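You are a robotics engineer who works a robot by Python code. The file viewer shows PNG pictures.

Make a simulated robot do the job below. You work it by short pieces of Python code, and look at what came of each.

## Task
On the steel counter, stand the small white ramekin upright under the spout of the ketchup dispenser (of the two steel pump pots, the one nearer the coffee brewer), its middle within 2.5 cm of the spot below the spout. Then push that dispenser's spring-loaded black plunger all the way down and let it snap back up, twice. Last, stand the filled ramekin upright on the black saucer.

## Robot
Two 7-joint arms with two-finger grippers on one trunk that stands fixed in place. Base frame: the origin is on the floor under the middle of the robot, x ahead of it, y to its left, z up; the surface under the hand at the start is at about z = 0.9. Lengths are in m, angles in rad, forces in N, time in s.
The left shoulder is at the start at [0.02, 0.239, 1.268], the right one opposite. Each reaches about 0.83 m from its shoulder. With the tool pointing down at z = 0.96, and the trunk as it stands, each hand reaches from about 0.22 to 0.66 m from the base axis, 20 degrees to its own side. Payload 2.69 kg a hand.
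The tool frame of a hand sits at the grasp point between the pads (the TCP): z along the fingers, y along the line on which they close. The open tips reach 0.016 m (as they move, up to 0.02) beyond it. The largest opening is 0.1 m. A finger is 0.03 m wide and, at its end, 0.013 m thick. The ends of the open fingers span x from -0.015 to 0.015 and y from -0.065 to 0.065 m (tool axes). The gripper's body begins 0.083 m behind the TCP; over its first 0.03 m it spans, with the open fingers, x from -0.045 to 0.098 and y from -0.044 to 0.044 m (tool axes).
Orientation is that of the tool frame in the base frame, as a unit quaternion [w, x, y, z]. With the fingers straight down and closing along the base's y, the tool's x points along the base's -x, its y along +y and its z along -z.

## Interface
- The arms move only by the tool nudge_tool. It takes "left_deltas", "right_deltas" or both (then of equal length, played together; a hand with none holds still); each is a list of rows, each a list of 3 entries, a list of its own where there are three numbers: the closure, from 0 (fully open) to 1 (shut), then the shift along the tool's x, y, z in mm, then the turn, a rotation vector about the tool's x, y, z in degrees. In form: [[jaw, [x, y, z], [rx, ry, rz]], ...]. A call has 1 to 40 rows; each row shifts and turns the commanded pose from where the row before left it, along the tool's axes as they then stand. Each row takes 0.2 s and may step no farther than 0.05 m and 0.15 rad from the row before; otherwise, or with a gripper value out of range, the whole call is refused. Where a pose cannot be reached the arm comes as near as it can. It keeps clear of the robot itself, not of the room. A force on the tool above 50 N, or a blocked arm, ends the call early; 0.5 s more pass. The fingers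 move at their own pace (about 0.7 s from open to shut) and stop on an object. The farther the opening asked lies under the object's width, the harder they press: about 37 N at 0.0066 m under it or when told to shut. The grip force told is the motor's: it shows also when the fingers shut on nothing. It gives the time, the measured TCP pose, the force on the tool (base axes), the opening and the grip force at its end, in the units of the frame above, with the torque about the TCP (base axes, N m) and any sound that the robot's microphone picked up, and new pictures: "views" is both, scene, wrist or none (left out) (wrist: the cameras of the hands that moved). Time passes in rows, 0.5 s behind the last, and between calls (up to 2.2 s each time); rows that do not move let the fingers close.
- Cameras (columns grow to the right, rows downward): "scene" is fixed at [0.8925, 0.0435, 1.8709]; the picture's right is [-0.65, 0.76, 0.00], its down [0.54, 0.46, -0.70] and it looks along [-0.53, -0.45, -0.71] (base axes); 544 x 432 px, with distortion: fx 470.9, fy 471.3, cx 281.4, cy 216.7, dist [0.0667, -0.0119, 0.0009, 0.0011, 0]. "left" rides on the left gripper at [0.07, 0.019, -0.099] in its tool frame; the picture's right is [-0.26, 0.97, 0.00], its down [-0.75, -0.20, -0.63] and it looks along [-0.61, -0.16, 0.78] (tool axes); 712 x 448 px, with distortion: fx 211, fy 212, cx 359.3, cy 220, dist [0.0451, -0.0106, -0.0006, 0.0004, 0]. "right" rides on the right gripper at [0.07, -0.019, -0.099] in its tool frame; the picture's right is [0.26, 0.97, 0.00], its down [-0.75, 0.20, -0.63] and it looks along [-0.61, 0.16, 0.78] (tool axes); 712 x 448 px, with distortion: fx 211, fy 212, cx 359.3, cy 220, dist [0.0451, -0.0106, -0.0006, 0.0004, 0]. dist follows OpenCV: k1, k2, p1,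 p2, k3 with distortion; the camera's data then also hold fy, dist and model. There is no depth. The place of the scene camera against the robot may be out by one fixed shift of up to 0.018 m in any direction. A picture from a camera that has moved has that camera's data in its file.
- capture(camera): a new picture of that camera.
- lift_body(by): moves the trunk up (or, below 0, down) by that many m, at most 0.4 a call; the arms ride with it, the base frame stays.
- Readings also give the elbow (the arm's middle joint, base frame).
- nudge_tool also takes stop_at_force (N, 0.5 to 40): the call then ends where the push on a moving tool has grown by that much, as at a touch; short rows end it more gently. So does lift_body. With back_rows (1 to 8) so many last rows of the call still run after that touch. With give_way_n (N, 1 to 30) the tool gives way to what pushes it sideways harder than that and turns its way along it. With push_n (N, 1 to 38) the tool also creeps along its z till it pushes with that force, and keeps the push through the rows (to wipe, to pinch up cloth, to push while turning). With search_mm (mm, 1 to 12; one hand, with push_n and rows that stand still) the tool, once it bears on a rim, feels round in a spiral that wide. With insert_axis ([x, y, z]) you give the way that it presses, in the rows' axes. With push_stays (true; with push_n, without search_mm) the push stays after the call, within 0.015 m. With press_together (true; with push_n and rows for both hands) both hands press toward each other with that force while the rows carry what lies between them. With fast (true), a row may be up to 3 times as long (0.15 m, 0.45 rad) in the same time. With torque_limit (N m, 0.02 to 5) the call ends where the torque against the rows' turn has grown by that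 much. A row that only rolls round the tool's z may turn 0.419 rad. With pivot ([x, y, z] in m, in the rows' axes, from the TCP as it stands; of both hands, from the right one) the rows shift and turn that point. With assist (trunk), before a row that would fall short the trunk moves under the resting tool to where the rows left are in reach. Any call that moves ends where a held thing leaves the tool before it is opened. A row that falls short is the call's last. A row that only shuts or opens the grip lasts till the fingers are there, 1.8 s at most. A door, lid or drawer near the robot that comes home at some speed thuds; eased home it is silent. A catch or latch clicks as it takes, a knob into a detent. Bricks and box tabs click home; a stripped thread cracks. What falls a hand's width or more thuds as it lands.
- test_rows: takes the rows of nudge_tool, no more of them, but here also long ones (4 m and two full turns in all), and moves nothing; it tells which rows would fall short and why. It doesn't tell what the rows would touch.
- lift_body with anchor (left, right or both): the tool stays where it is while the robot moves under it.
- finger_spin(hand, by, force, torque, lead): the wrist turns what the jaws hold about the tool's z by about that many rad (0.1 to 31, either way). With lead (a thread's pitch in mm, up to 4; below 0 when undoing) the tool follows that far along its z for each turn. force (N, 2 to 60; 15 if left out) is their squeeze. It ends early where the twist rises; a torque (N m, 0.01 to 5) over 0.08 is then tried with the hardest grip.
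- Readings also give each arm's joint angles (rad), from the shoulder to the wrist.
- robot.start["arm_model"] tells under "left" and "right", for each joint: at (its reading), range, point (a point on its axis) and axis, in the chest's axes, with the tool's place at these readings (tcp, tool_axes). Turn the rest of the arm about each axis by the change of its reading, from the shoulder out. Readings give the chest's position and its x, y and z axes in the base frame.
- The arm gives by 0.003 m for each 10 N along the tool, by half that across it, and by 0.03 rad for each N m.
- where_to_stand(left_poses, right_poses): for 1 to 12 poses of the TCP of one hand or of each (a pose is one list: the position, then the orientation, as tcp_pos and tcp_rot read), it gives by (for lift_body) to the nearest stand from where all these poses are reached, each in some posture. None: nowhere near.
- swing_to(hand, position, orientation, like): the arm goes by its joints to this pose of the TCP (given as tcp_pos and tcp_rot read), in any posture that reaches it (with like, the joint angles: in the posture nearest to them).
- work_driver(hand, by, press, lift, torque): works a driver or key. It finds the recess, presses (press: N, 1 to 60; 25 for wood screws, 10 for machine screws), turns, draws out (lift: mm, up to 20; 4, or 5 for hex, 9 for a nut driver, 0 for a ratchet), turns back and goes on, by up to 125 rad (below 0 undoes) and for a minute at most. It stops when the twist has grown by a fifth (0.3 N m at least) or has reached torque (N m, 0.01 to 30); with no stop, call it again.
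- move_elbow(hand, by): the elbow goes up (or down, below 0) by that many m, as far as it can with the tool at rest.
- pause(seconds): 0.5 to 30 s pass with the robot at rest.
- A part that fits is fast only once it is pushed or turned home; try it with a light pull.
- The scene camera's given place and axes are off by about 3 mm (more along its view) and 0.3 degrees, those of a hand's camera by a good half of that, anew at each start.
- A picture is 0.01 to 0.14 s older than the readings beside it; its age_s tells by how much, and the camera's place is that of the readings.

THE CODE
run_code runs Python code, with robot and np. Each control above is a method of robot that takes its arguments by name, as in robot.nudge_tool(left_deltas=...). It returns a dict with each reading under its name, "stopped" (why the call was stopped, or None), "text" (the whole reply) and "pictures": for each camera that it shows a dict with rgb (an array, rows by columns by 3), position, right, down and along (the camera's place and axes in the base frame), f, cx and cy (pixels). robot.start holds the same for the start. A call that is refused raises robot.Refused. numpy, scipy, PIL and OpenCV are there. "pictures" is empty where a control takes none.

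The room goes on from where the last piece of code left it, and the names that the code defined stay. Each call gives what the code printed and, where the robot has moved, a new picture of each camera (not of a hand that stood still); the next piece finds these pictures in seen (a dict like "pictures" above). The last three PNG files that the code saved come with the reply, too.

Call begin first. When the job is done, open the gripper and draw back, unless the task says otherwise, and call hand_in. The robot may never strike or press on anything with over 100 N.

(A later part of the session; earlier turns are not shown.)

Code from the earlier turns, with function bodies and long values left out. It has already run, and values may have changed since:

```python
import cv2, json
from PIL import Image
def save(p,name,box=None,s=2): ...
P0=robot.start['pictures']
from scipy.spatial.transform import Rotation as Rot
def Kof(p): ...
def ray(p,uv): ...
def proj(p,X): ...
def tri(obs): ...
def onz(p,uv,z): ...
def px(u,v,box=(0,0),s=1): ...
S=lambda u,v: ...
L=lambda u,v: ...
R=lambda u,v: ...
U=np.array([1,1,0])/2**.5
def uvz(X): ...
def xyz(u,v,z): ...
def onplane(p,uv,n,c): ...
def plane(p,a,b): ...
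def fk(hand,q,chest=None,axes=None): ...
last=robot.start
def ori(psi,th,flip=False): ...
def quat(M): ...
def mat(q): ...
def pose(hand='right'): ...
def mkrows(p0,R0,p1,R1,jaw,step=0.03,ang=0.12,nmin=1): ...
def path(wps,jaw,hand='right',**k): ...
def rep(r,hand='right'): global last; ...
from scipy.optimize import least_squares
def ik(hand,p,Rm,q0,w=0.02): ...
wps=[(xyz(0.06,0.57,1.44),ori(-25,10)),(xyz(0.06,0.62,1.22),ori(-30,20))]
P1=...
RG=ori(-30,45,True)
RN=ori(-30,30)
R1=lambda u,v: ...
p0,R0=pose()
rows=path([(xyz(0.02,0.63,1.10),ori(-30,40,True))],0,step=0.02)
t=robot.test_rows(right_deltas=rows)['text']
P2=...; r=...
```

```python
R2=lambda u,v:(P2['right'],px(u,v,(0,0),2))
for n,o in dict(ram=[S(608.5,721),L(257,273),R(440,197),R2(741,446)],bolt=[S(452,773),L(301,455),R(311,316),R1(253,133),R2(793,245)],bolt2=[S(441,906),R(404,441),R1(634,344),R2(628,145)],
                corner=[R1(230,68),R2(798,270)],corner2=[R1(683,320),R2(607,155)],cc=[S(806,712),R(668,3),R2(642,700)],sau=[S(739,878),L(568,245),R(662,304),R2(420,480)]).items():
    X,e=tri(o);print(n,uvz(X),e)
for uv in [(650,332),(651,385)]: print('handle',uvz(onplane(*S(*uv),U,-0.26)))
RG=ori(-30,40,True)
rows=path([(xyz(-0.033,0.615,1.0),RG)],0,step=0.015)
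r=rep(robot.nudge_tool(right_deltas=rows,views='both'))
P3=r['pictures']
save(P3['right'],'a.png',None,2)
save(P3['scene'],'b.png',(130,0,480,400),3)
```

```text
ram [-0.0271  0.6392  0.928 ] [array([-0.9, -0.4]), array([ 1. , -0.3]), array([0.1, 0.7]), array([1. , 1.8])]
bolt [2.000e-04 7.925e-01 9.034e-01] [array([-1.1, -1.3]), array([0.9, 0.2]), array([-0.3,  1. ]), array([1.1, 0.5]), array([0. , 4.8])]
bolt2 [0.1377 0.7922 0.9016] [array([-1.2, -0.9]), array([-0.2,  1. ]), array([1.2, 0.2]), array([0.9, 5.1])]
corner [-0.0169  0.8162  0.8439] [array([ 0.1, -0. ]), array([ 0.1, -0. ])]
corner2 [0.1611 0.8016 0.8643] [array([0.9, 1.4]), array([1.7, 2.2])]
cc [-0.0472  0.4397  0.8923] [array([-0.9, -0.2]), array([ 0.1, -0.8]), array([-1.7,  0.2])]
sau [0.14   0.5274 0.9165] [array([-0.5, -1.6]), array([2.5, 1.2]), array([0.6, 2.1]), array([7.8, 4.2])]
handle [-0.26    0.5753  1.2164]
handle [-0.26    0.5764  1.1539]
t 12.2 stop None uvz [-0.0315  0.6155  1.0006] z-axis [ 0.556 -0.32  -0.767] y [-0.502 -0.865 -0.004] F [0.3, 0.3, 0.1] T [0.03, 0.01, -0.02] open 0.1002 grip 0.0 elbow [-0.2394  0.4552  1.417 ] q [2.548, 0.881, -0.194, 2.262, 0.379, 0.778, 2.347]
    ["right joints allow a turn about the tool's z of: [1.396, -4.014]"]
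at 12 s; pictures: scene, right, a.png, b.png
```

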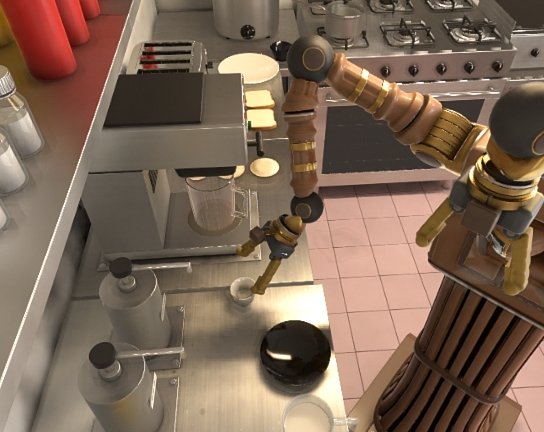

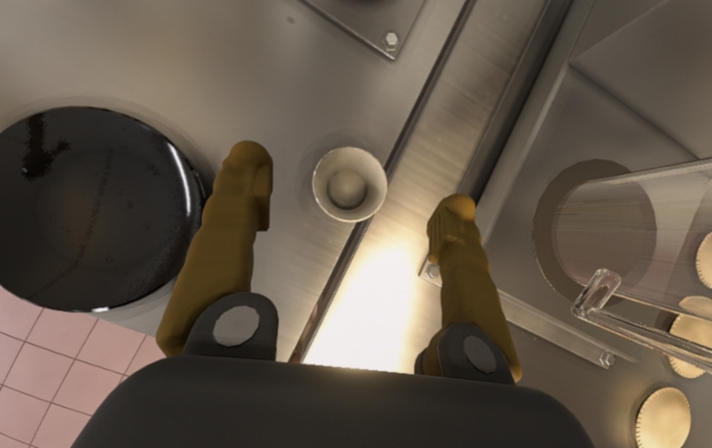

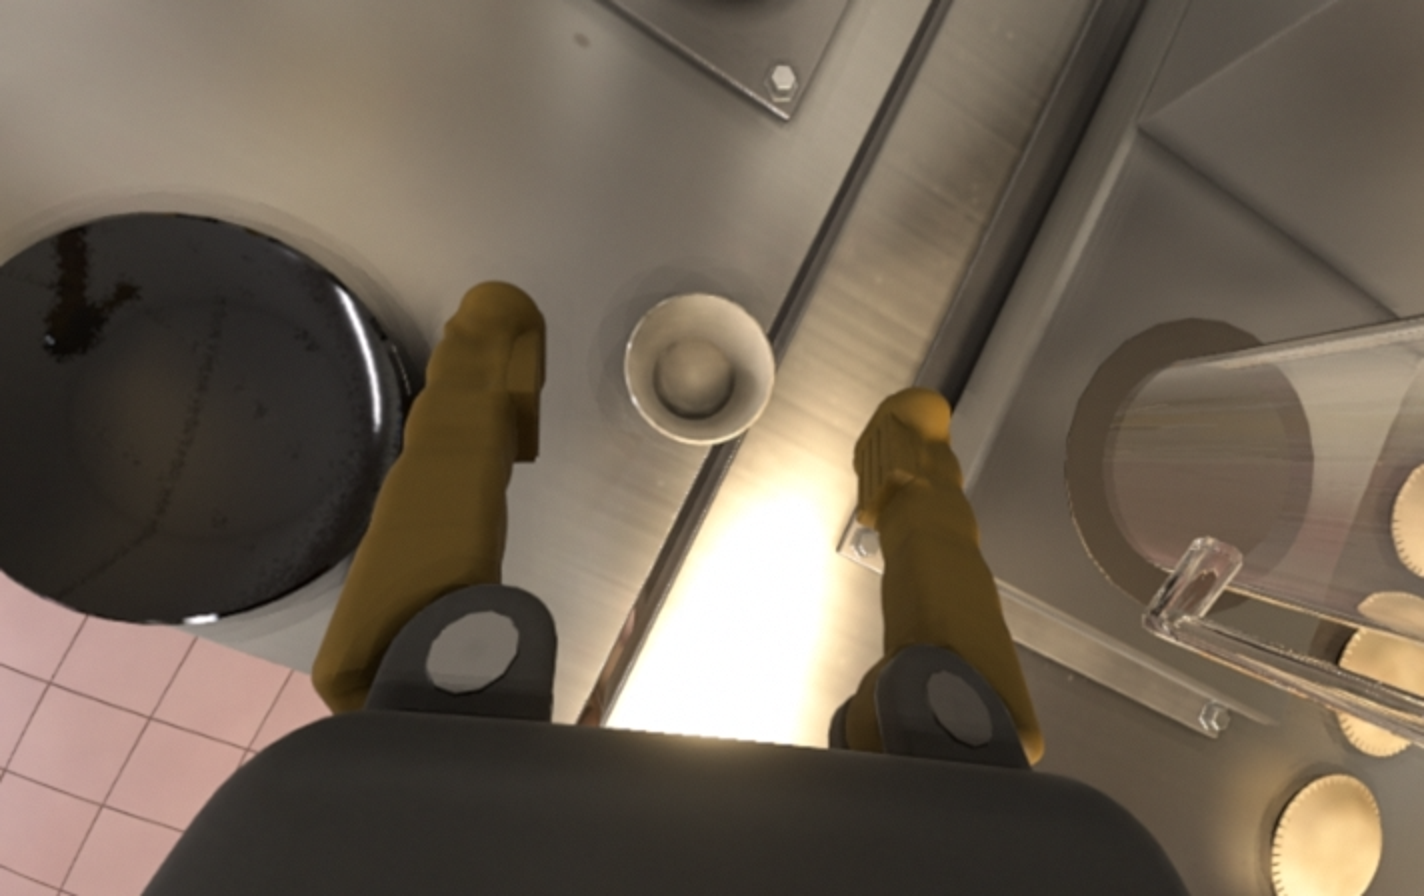

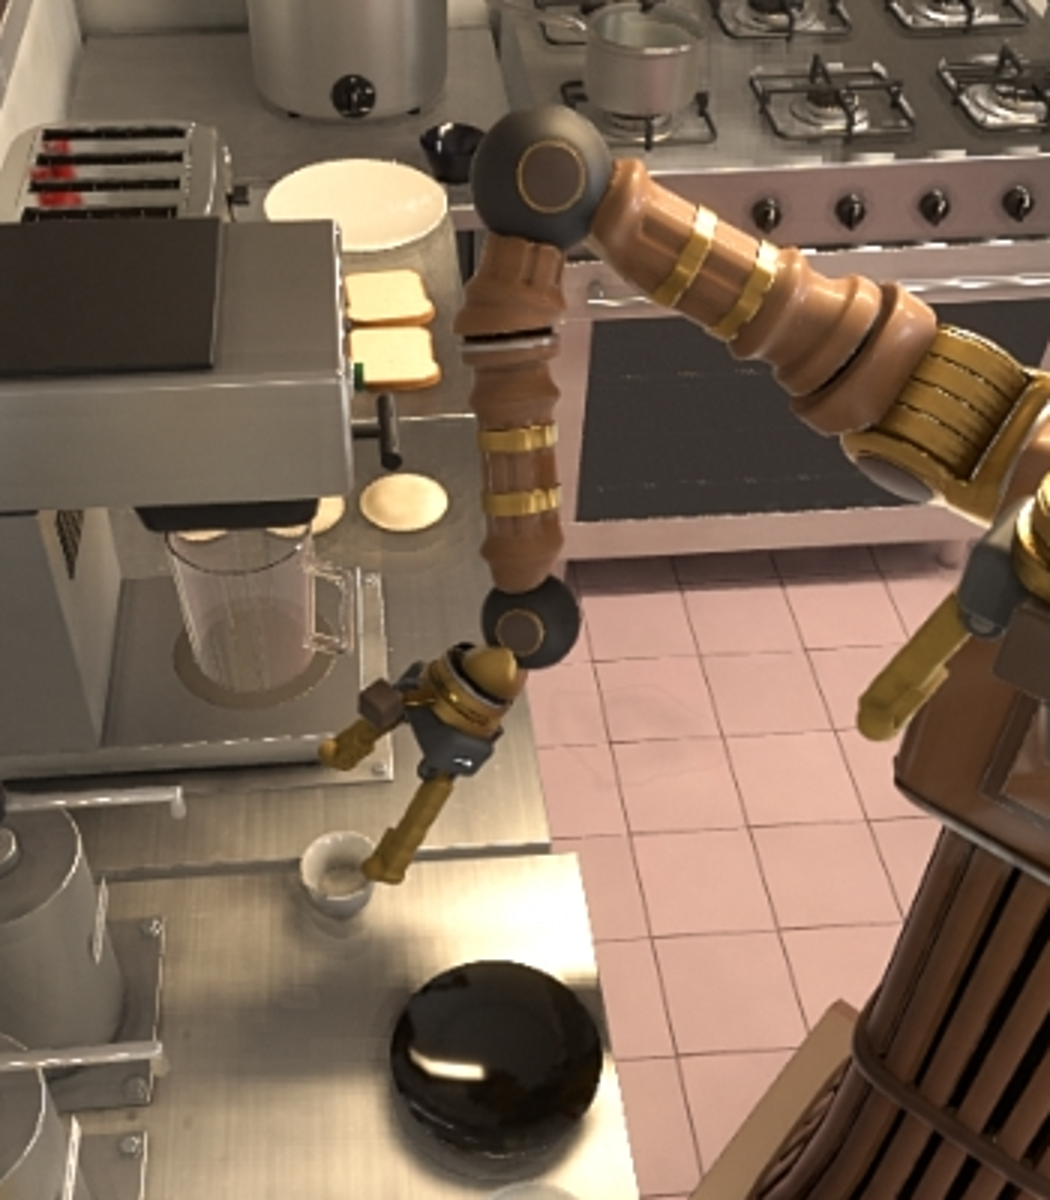

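```python
def rimpts(p,c,r0,r1,n=48,sign=0):
    from scipy.ndimage import map_coordinates,gaussian_filter
    g=gaussian_filter(np.asarray(p['rgb']).astype(float).mean(2),0.6);out=[]
    for a in np.linspace(0,2*np.pi,n,endpoint=False):
        rr=np.arange(r0,r1,0.1);xs=c[0]+rr*np.cos(a);ys=c[1]+rr*np.sin(a)
        d=np.gradient(map_coordinates(g,[ys,xs],order=3));i=np.argmax(np.abs(d) if sign==0 else sign*d)
        out.append((xs[i],ys[i]))
    return np.array(out)
def fitcirc(obs,x0,z=None):
    def f(x):
        res=[]
        for p,pts in obs:
            for uv in pts:
                X=onz(p,uv,x[2] if z is None else z);res.append((np.linalg.norm(X[:2]-x[:2])-x[3])*211/np.linalg.norm(X-p['position']))
        return np.array(res)
    s=least_squares(f,x0,loss='soft_l1',f_scale=0.4,x_scale=0.01);return s.x,np.median(np.abs(s.fun))
e3=rimpts(P3['right'],px(700,369,(0,0),2),35,41,sign=-1);e2=rimpts(P2['right'],px(741,446,(0,0),2),21,27,sign=-1)
e0=rimpts(P0['right'],px(440,197,(230,70),4),9,15,sign=-1)
for obs in ([(P3['right'],e3),(P2['right'],e2)],[(P3['right'],e3),(P2['right'],e2),(P0['right'],e0)]):
    x,e=fitcirc(obs,[0.432,-0.472,0.93,0.03]);print(uvz(x[:3]),x[3],e)
for z in (0.925,0.93,0.935,0.94):
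  for o in [(P3['right'],e3),(P2['right'],e2),(P0['right'],e0)]:
    x,e=fitcirc([o],[0.432,-0.472,z,0.03],z);print(z,uvz(x[:3]),x[3].round(4),e.round(2))
R3=lambda u,v:(P3['right'],px(u,v,(0,0),2))
for n,o in dict(bolt=[R2(793,245),R3(783,77)],corner=[R2(798,270),R3(788,120)],spot=[R2(570,176),R3(581,40)],b3=[R2(849,557),R3(865,544)],b4=[R2(1095,685),R3(1214,716)],
    bolt_b=[R(311,316),R1(253,133),L(301,455)],bolt_c=[S(452,773),R2(793,245),R3(783,77)]).items():
    X,e=tri(o);print(n,uvz(X),e)
save(P3['right'],'a.png',(290,125,410,245),7)
save(P0['scene'],'b.png',(215,262,275,322),14)
```

```text
[-0.0246  0.64    0.9319] 0.033596998717729115 0.20452400788459968
[-0.025   0.6404  0.9289] 0.03404612570548835 0.3517659994350386
0.925 [-0.0248  0.6414  0.925 ] 0.0348 0.17
0.925 [-0.0261  0.6404  0.925 ] 0.0346 0.19
0.925 [-0.0277  0.6395  0.947 ] 0.034 0.07
0.93 [-0.0247  0.6404  0.93  ] 0.0339 0.17
0.93 [-0.0251  0.6399  0.93  ] 0.034 0.19
0.93 [-0.0285  0.6385  0.93  ] 0.0337 0.07
0.935 [-0.0245  0.6394  0.935 ] 0.033 0.17
0.935 [-0.024   0.6395  0.9367] 0.0334 0.19
0.935 [-0.0294  0.6376  0.935 ] 0.0335 0.07
0.94 [-0.0244  0.6384  0.9489] 0.0321 0.17
0.94 [-0.023   0.6391  0.94  ] 0.0328 0.19
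0.94 [-0.0303  0.6366  0.94  ] 0.0333 0.07
bolt [0.0034 0.7987 0.9038] [array([ 0.2, -0. ]), array([-0.3,  0. ])]
corner [-0.0089  0.7864  0.8984] [array([-0.3,  0. ]), array([ 0.4, -0.1])]
spot [0.152  0.7847 0.8568] [array([21.1,  7. ]), array([-30.4, -13.5])]
b3 [-0.1592  0.6033  0.8831] [array([0.2, 0.2]), array([-0.3, -0.3])]
b4 [-0.3842  0.6022  0.9116] [array([ 0., -1.]), array([0.1, 1.5])]
bolt_b [-0.0017  0.7896  0.9066] [array([-0.2,  0.5]), array([ 0.2, -0.5]), array([-0.2, -0.3])]
bolt_c [0.0045 0.7922 0.9093] [array([-1.5, -1.2]), array([-1.2,  1.7]), array([-2.4,  0.4])]
at 12 s; pictures: a.png, b.png
```

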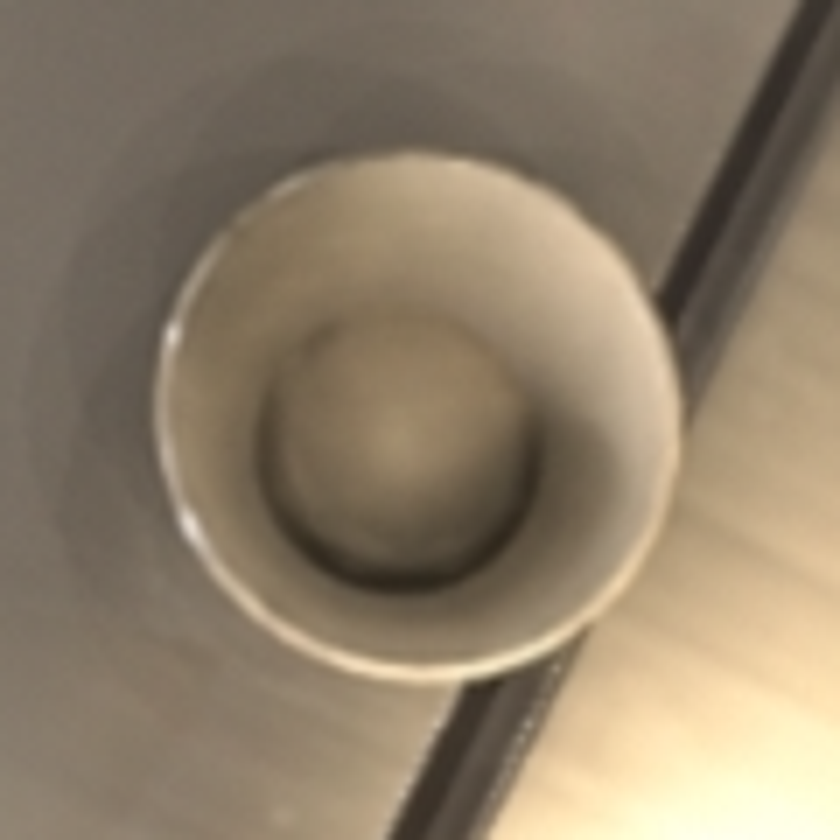

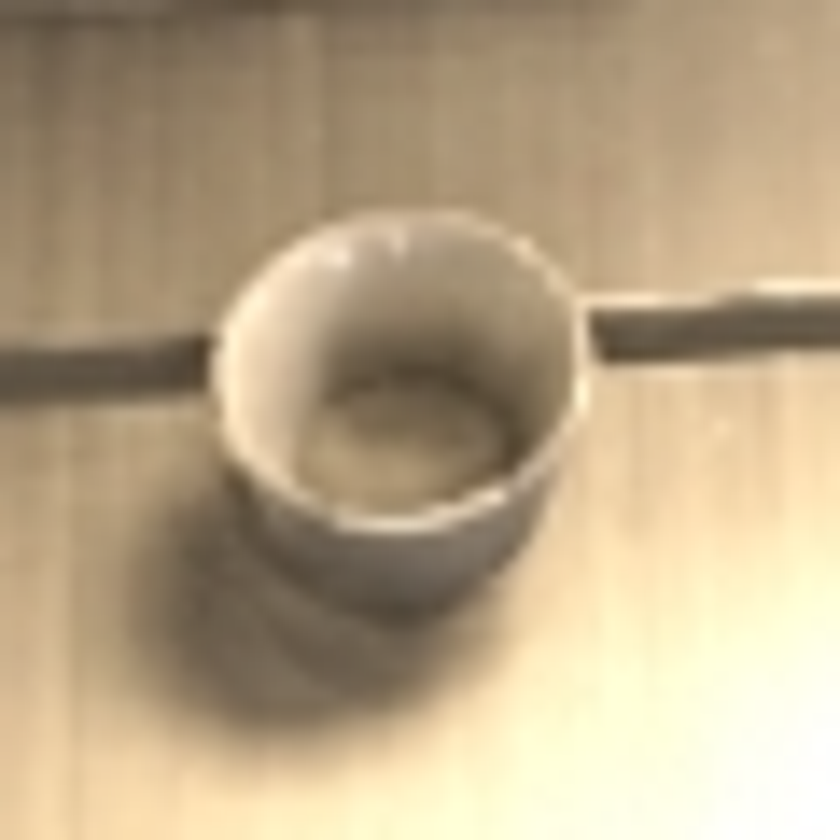

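```python
rows=path([(xyz(-0.0255,0.639,0.965),RG)],0,step=0.012)
r=rep(robot.nudge_tool(right_deltas=rows))
rows=path([(xyz(-0.0255,0.639,0.925),RG)],0,step=0.005)
r=rep(robot.nudge_tool(right_deltas=rows,stop_at_force=4,views='both'))
P4=r['pictures']
save(P4['right'],'a.png',None,2)
save(P4['scene'],'b.png',(190,200,340,350),6)
```

```text
t 13.9 stop None uvz [-0.0252  0.6368  0.9648] z-axis [ 0.555 -0.324 -0.766] y [-0.502 -0.865  0.002] F [-0.7, 0.3, 0.2] T [0.0, 0.05, 0.0] open 0.1002 grip 0.0 elbow [-0.2221  0.4796  1.3835] q [2.356, 0.918, -0.072, 2.129, 0.344, 0.77, 2.349]
    ["right joints allow a turn about the tool's z of: [1.222, -4.014]"]
t 16.0 stop None uvz [-0.0265  0.6428  0.9248] z-axis [ 0.555 -0.324 -0.766] y [-0.502 -0.865  0.002] F [0.5, -0.1, 0.8] T [-0.02, 0.0, -0.02] open 0.1002 grip 0.1 elbow [-0.2222  0.4902  1.3484] q [2.175, 0.963, 0.035, 2.047, 0.264, 0.791, 2.382]
    ["right joints allow a turn about the tool's z of: [1.222, -4.014]"]
at 16 s; pictures: scene, right, a.png, b.png
```

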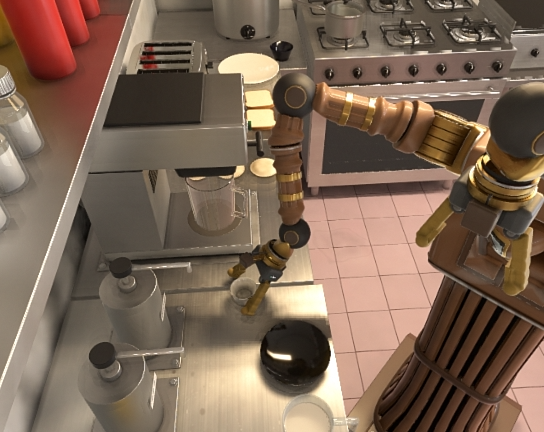

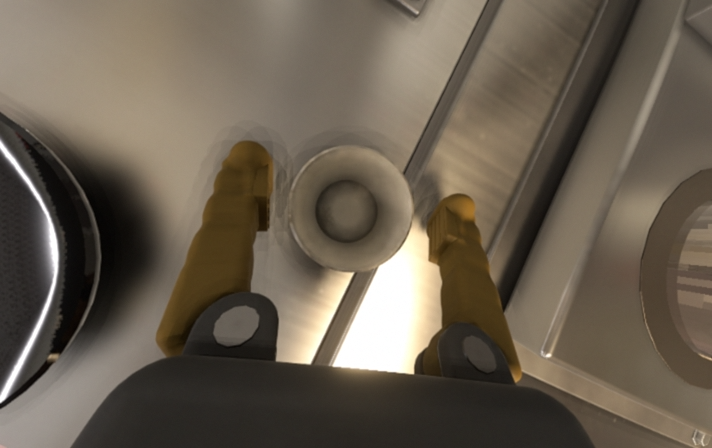

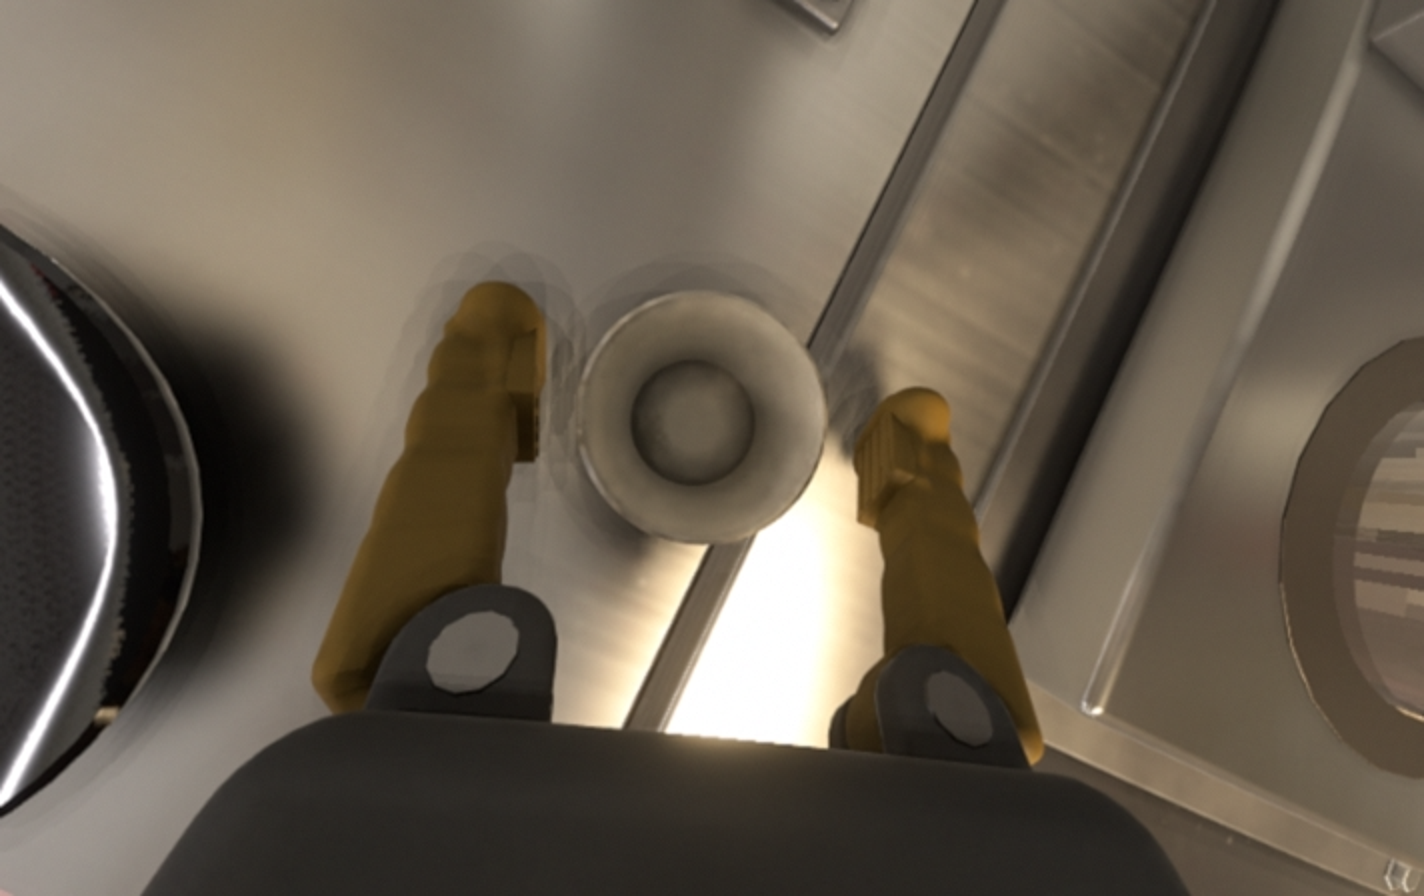

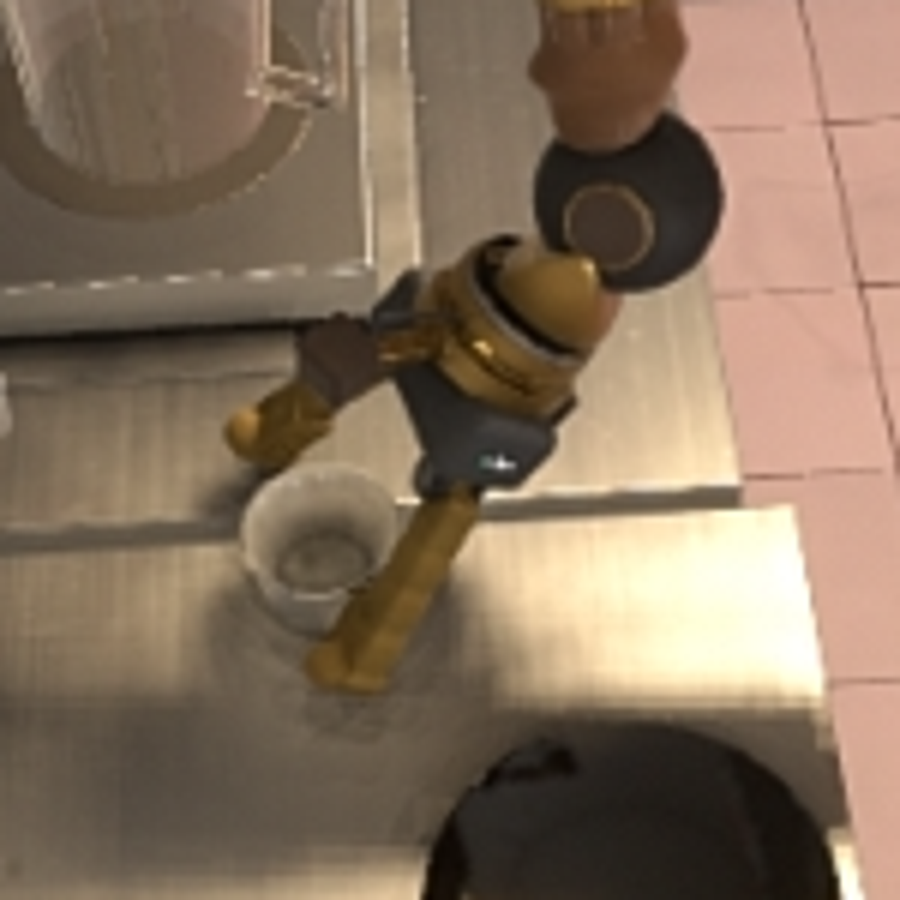

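```python
e4=rimpts(P4['right'],px(703,417,(0,0),2),58,67,sign=0)
im=np.asarray(P4['right']['rgb']).copy()
im=cv2.resize(im[130:290,270:430],None,fx=6,fy=6,interpolation=cv2.INTER_CUBIC)
for u,v in e4: cv2.circle(im,(int((u-270+.5)*6),int((v-130+.5)*6)),2,(255,0,0),-1)
Image.fromarray(im).save('a.png')
x,e=fitcirc([(P3['right'],e3),(P2['right'],e2),(P4['right'],e4)],[0.432,-0.472,0.93,0.033]);print(uvz(x[:3]),x[3],e)
p0,R0=pose()
for z in (0.93,0.933):
    x,e=fitcirc([(P4['right'],e4)],[0.432,-0.472,z,0.033],z);x[2]=z;print(uvz(x[:3]),x[3],e,'tool',(R0.T@(x[:3]-p0)).round(4))
```

```text
[-0.0239  0.6397  0.9324] 0.03349646110203841 0.5063601591920553
[-0.0234  0.6399  0.93  ] 0.034447588051508944 0.3853868971222326 tool [ 0.0018 -0.0038 -0.0053]
[-0.0231  0.6396  0.933 ] 0.03354581527960797 0.3853981662474637 tool [ 0.0036 -0.0041 -0.0077]
at 16 s; pictures: a.png
```

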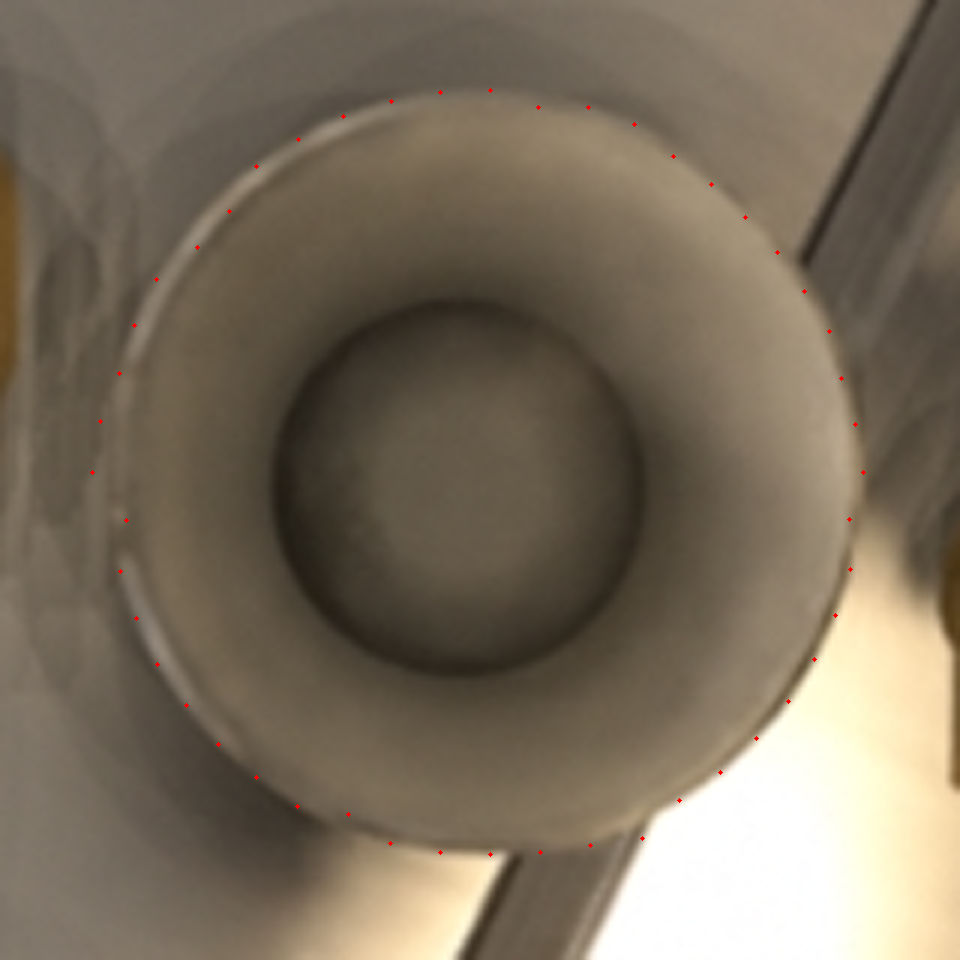

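```python
p0,R0=pose()
def symfit(a,b,h):
    def f(x): return np.r_[proj(P4['right'],p0+R0@[x[0],x[1]-h,x[2]])[0]-a,proj(P4['right'],p0+R0@[x[0],x[1]+h,x[2]])[0]-b]
    s=least_squares(f,[0,0,0],x_scale=0.01);return s.x.round(4),s.fun.round(1)
print(symfit(px(538,461,(0,0),2),px(858,521,(0,0),2),0.05))
print(symfit(px(535,391,(0,0),2),px(890,474,(0,0),2),0.05))
r=rep(robot.nudge_tool(right_deltas=[[0.1,[0,-1.5,0],[0,0,0]],[0.2,[0,-1.5,0],[0,0,0]],[0.25,[0,0,0],[0,0,0]]]))
r=rep(robot.nudge_tool(right_deltas=[[j,[0,0,0],[0,0,0]] for j in (0.29,0.33,0.37,0.37,0.37)],views='both'))
save(r['pictures']['right'],'a.png',(200,90,520,330),4)
```

```text
(array([-0.023 ,  0.0029, -0.0085]), array([-0.,  0.,  0., -0.]))
(array([-0.0002,  0.002 , -0.0082]), array([-0.4,  1.8,  0.4, -2. ]))
t 17.0 stop None uvz [-0.0244  0.6407  0.9247] z-axis [ 0.557 -0.318 -0.767] y [-0.499 -0.867 -0.002] F [0.3, -0.6, 0.6] T [0.04, 0.03, -0.02] open 0.0747 grip 0.0 elbow [-0.2207  0.4892  1.3456] q [2.162, 0.958, 0.047, 2.044, 0.267, 0.791, 2.386]
    ["right joints allow a turn about the tool's z of: [1.222, -4.014]"]
t 18.7 stop None uvz [-0.0243  0.6401  0.925 ] z-axis [ 0.559 -0.317 -0.766] y [-0.5   -0.866 -0.005] F [0.4, 0.7, 0.9] T [0.07, -0.02, 0.02] open 0.0668 grip 15.5 elbow [-0.2207  0.4892  1.3456] q [2.164, 0.96, 0.047, 2.047, 0.264, 0.794, 2.384]
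    ["right joints allow a turn about the tool's z of: [1.222, -4.014]"]
at 19 s; pictures: scene, right, a.png
```

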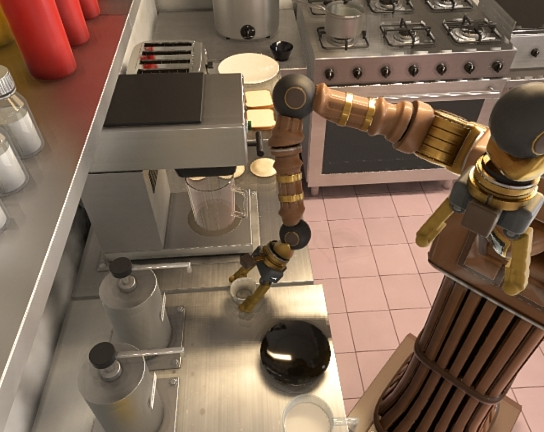

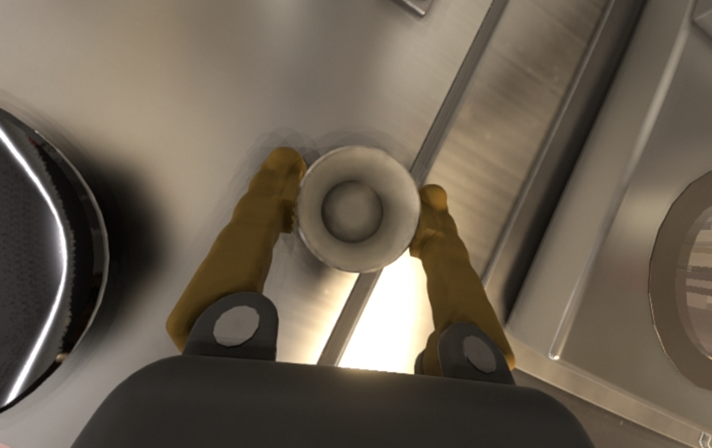

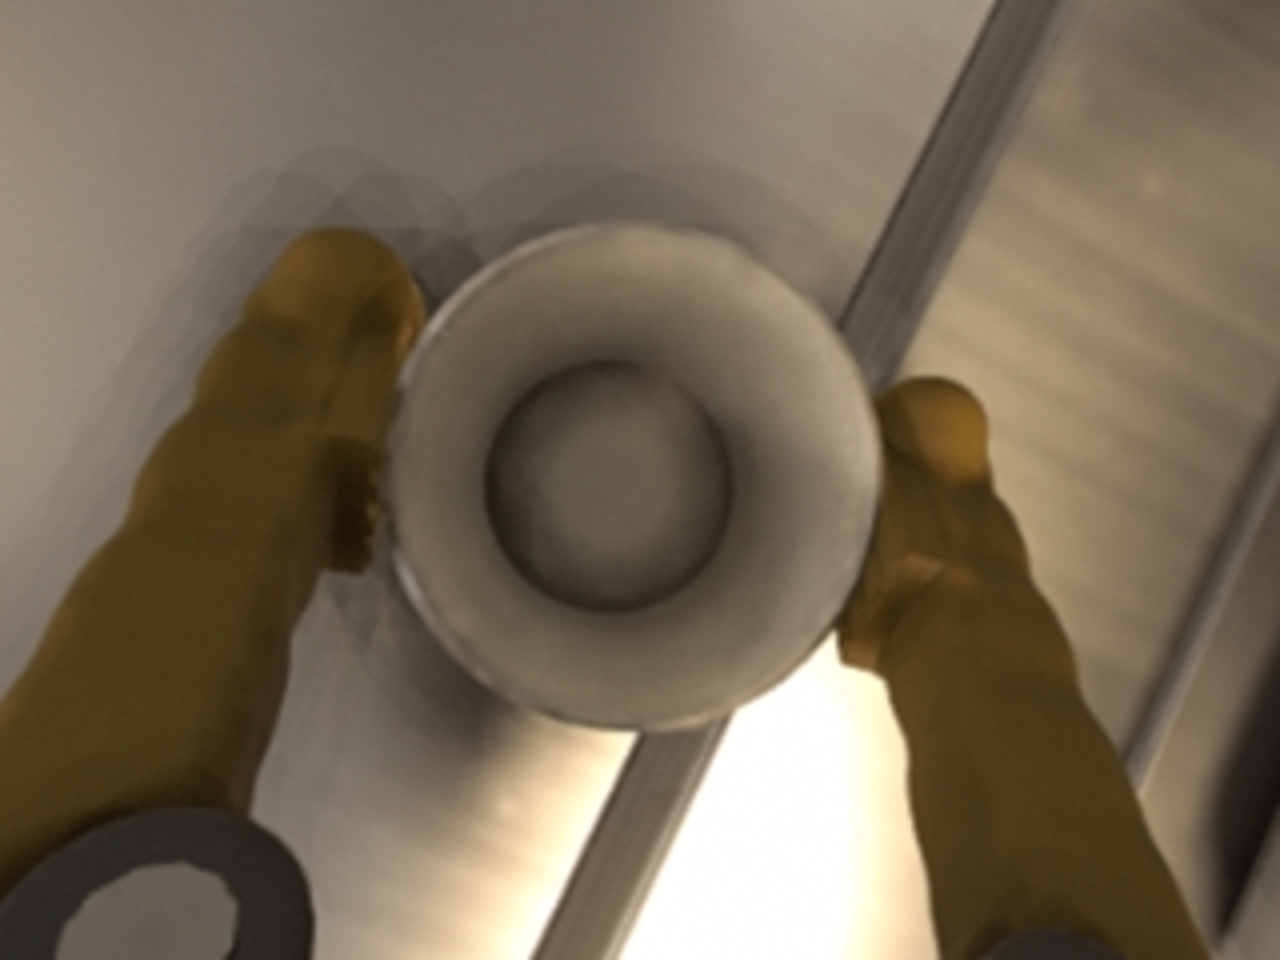

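```python
JG=0.375
pg,Rg=pose()
rows=path([(pg+[0,0,0.03],Rg)],JG,step=0.005)
r=rep(robot.nudge_tool(right_deltas=rows,views='both'))
P5=r['pictures']
save(P5['right'],'a.png',(200,90,520,330),4)
save(P5['scene'],'b.png',(190,200,340,350),6)
```

```text
t 20.9 stop None uvz [-0.0238  0.6392  0.9546] z-axis [ 0.556 -0.318 -0.768] y [-0.499 -0.867 -0.002] F [0.0, -1.1, -1.2] T [-0.02, 0.03, 0.02] open 0.0668 grip 16.1 elbow [-0.2239  0.4825  1.3753] q [2.306, 0.929, -0.04, 2.101, 0.325, 0.77, 2.358]
    ["right joints allow a turn about the tool's z of: [1.222, -4.014]"]
at 21 s; pictures: scene, right, a.png, b.png
```

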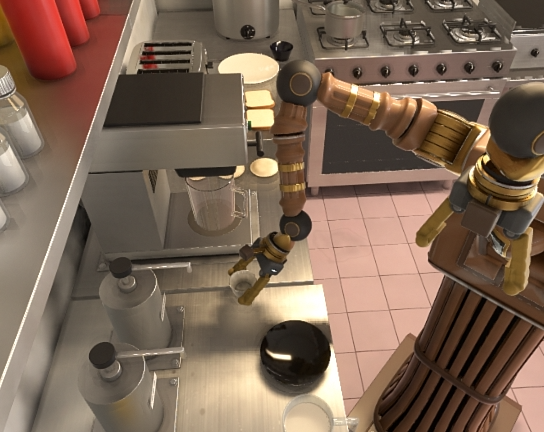

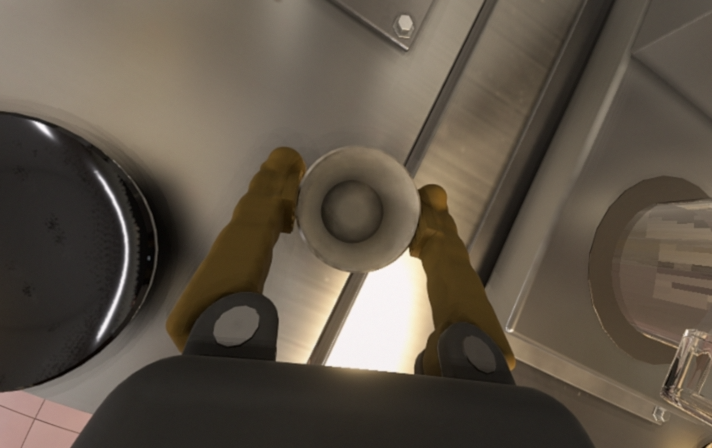

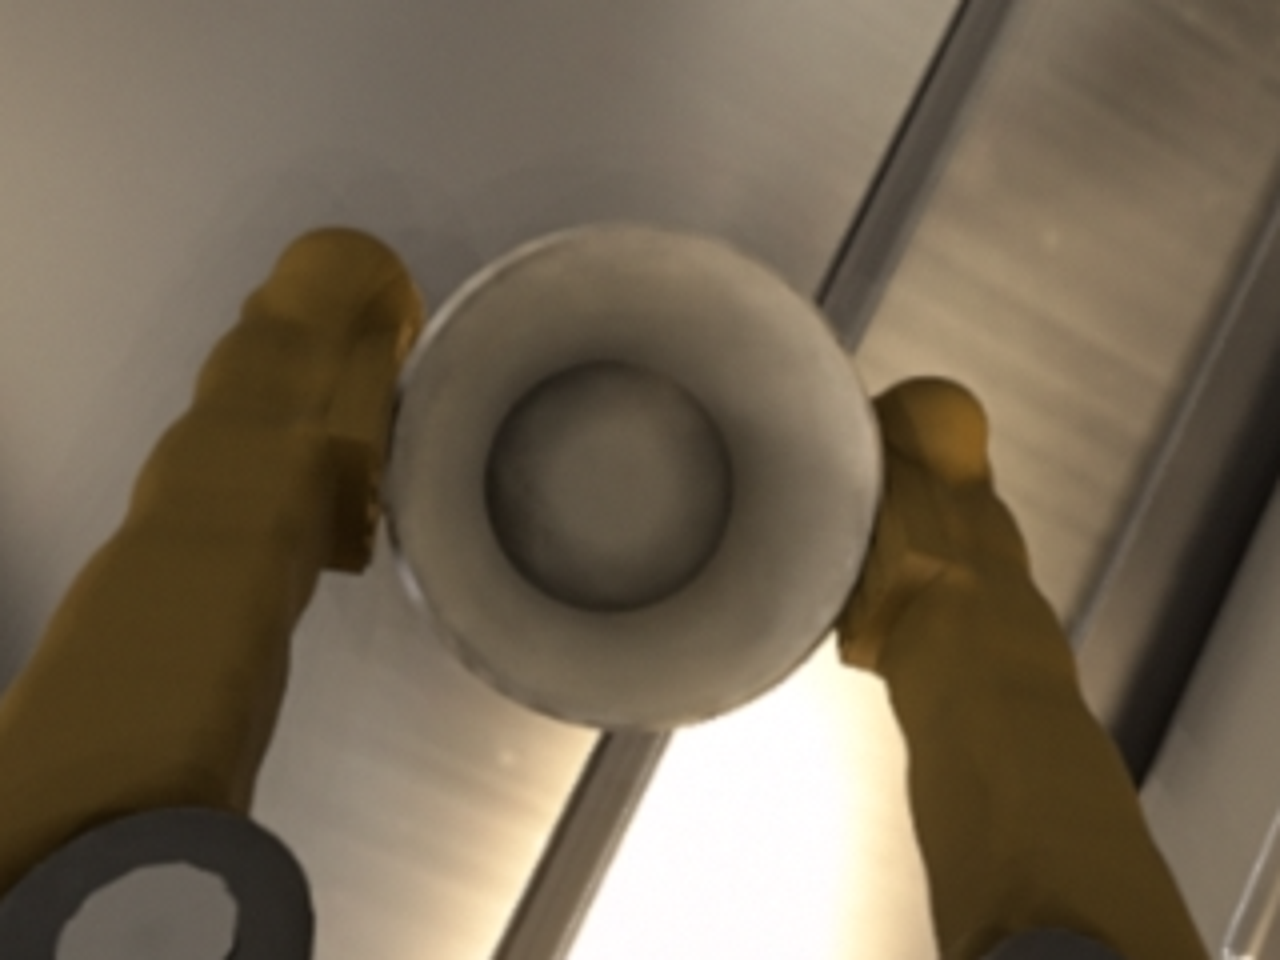

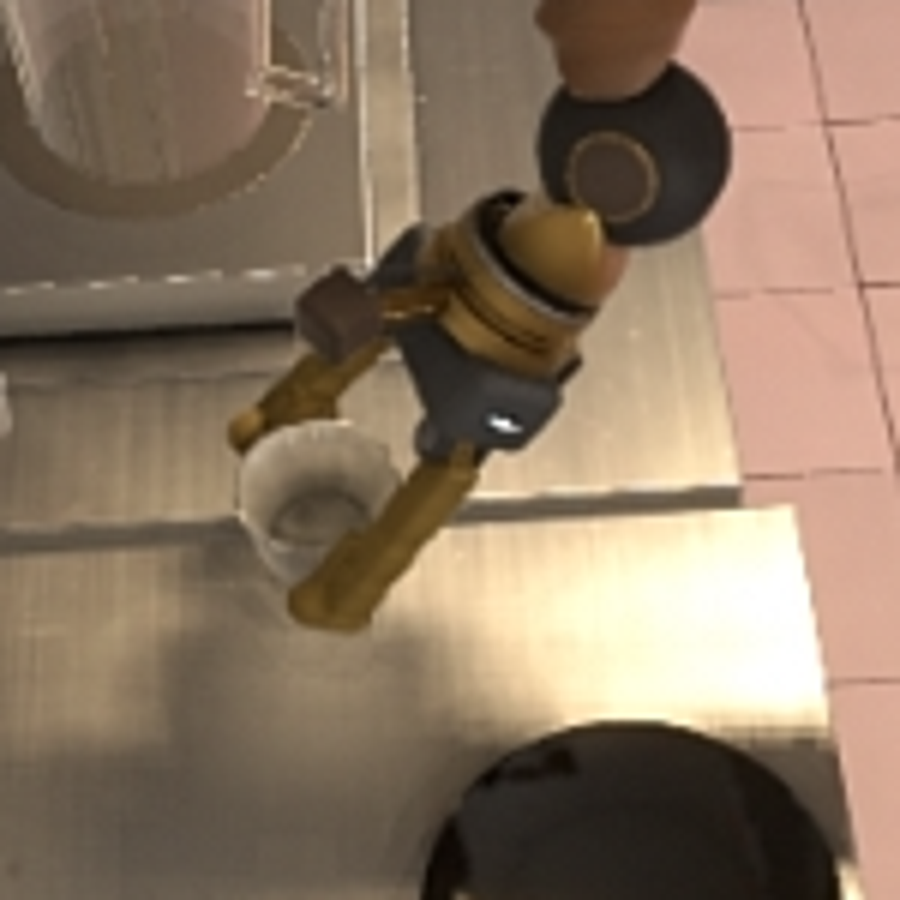

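```python
rows=path([(xyz(0.04,0.68,0.942),Rg),(xyz(0.070,0.738,0.94),Rg)],JG,step=0.008)
r=rep(robot.nudge_tool(right_deltas=rows,views='both'))
P6=r['pictures']
save(P6['right'],'a.png',None,2)
save(P6['scene'],'b.png',(100,220,300,400),5)
```

```text
t 25.2 stop None uvz [0.0694 0.7398 0.9414] z-axis [ 0.56  -0.321 -0.764] y [-0.498 -0.867 -0.001] F [-1.5, -0.2, -0.5] T [-0.03, -0.01, 0.03] open 0.0668 grip 16.2 elbow [-0.1123  0.4892  1.3498] q [2.014, 0.628, 0.136, 1.578, 0.653, 0.456, 2.286]
    ["right joints allow a turn about the tool's z of: [1.396, -5.585]"]
at 25 s; pictures: scene, right, a.png, b.png
```

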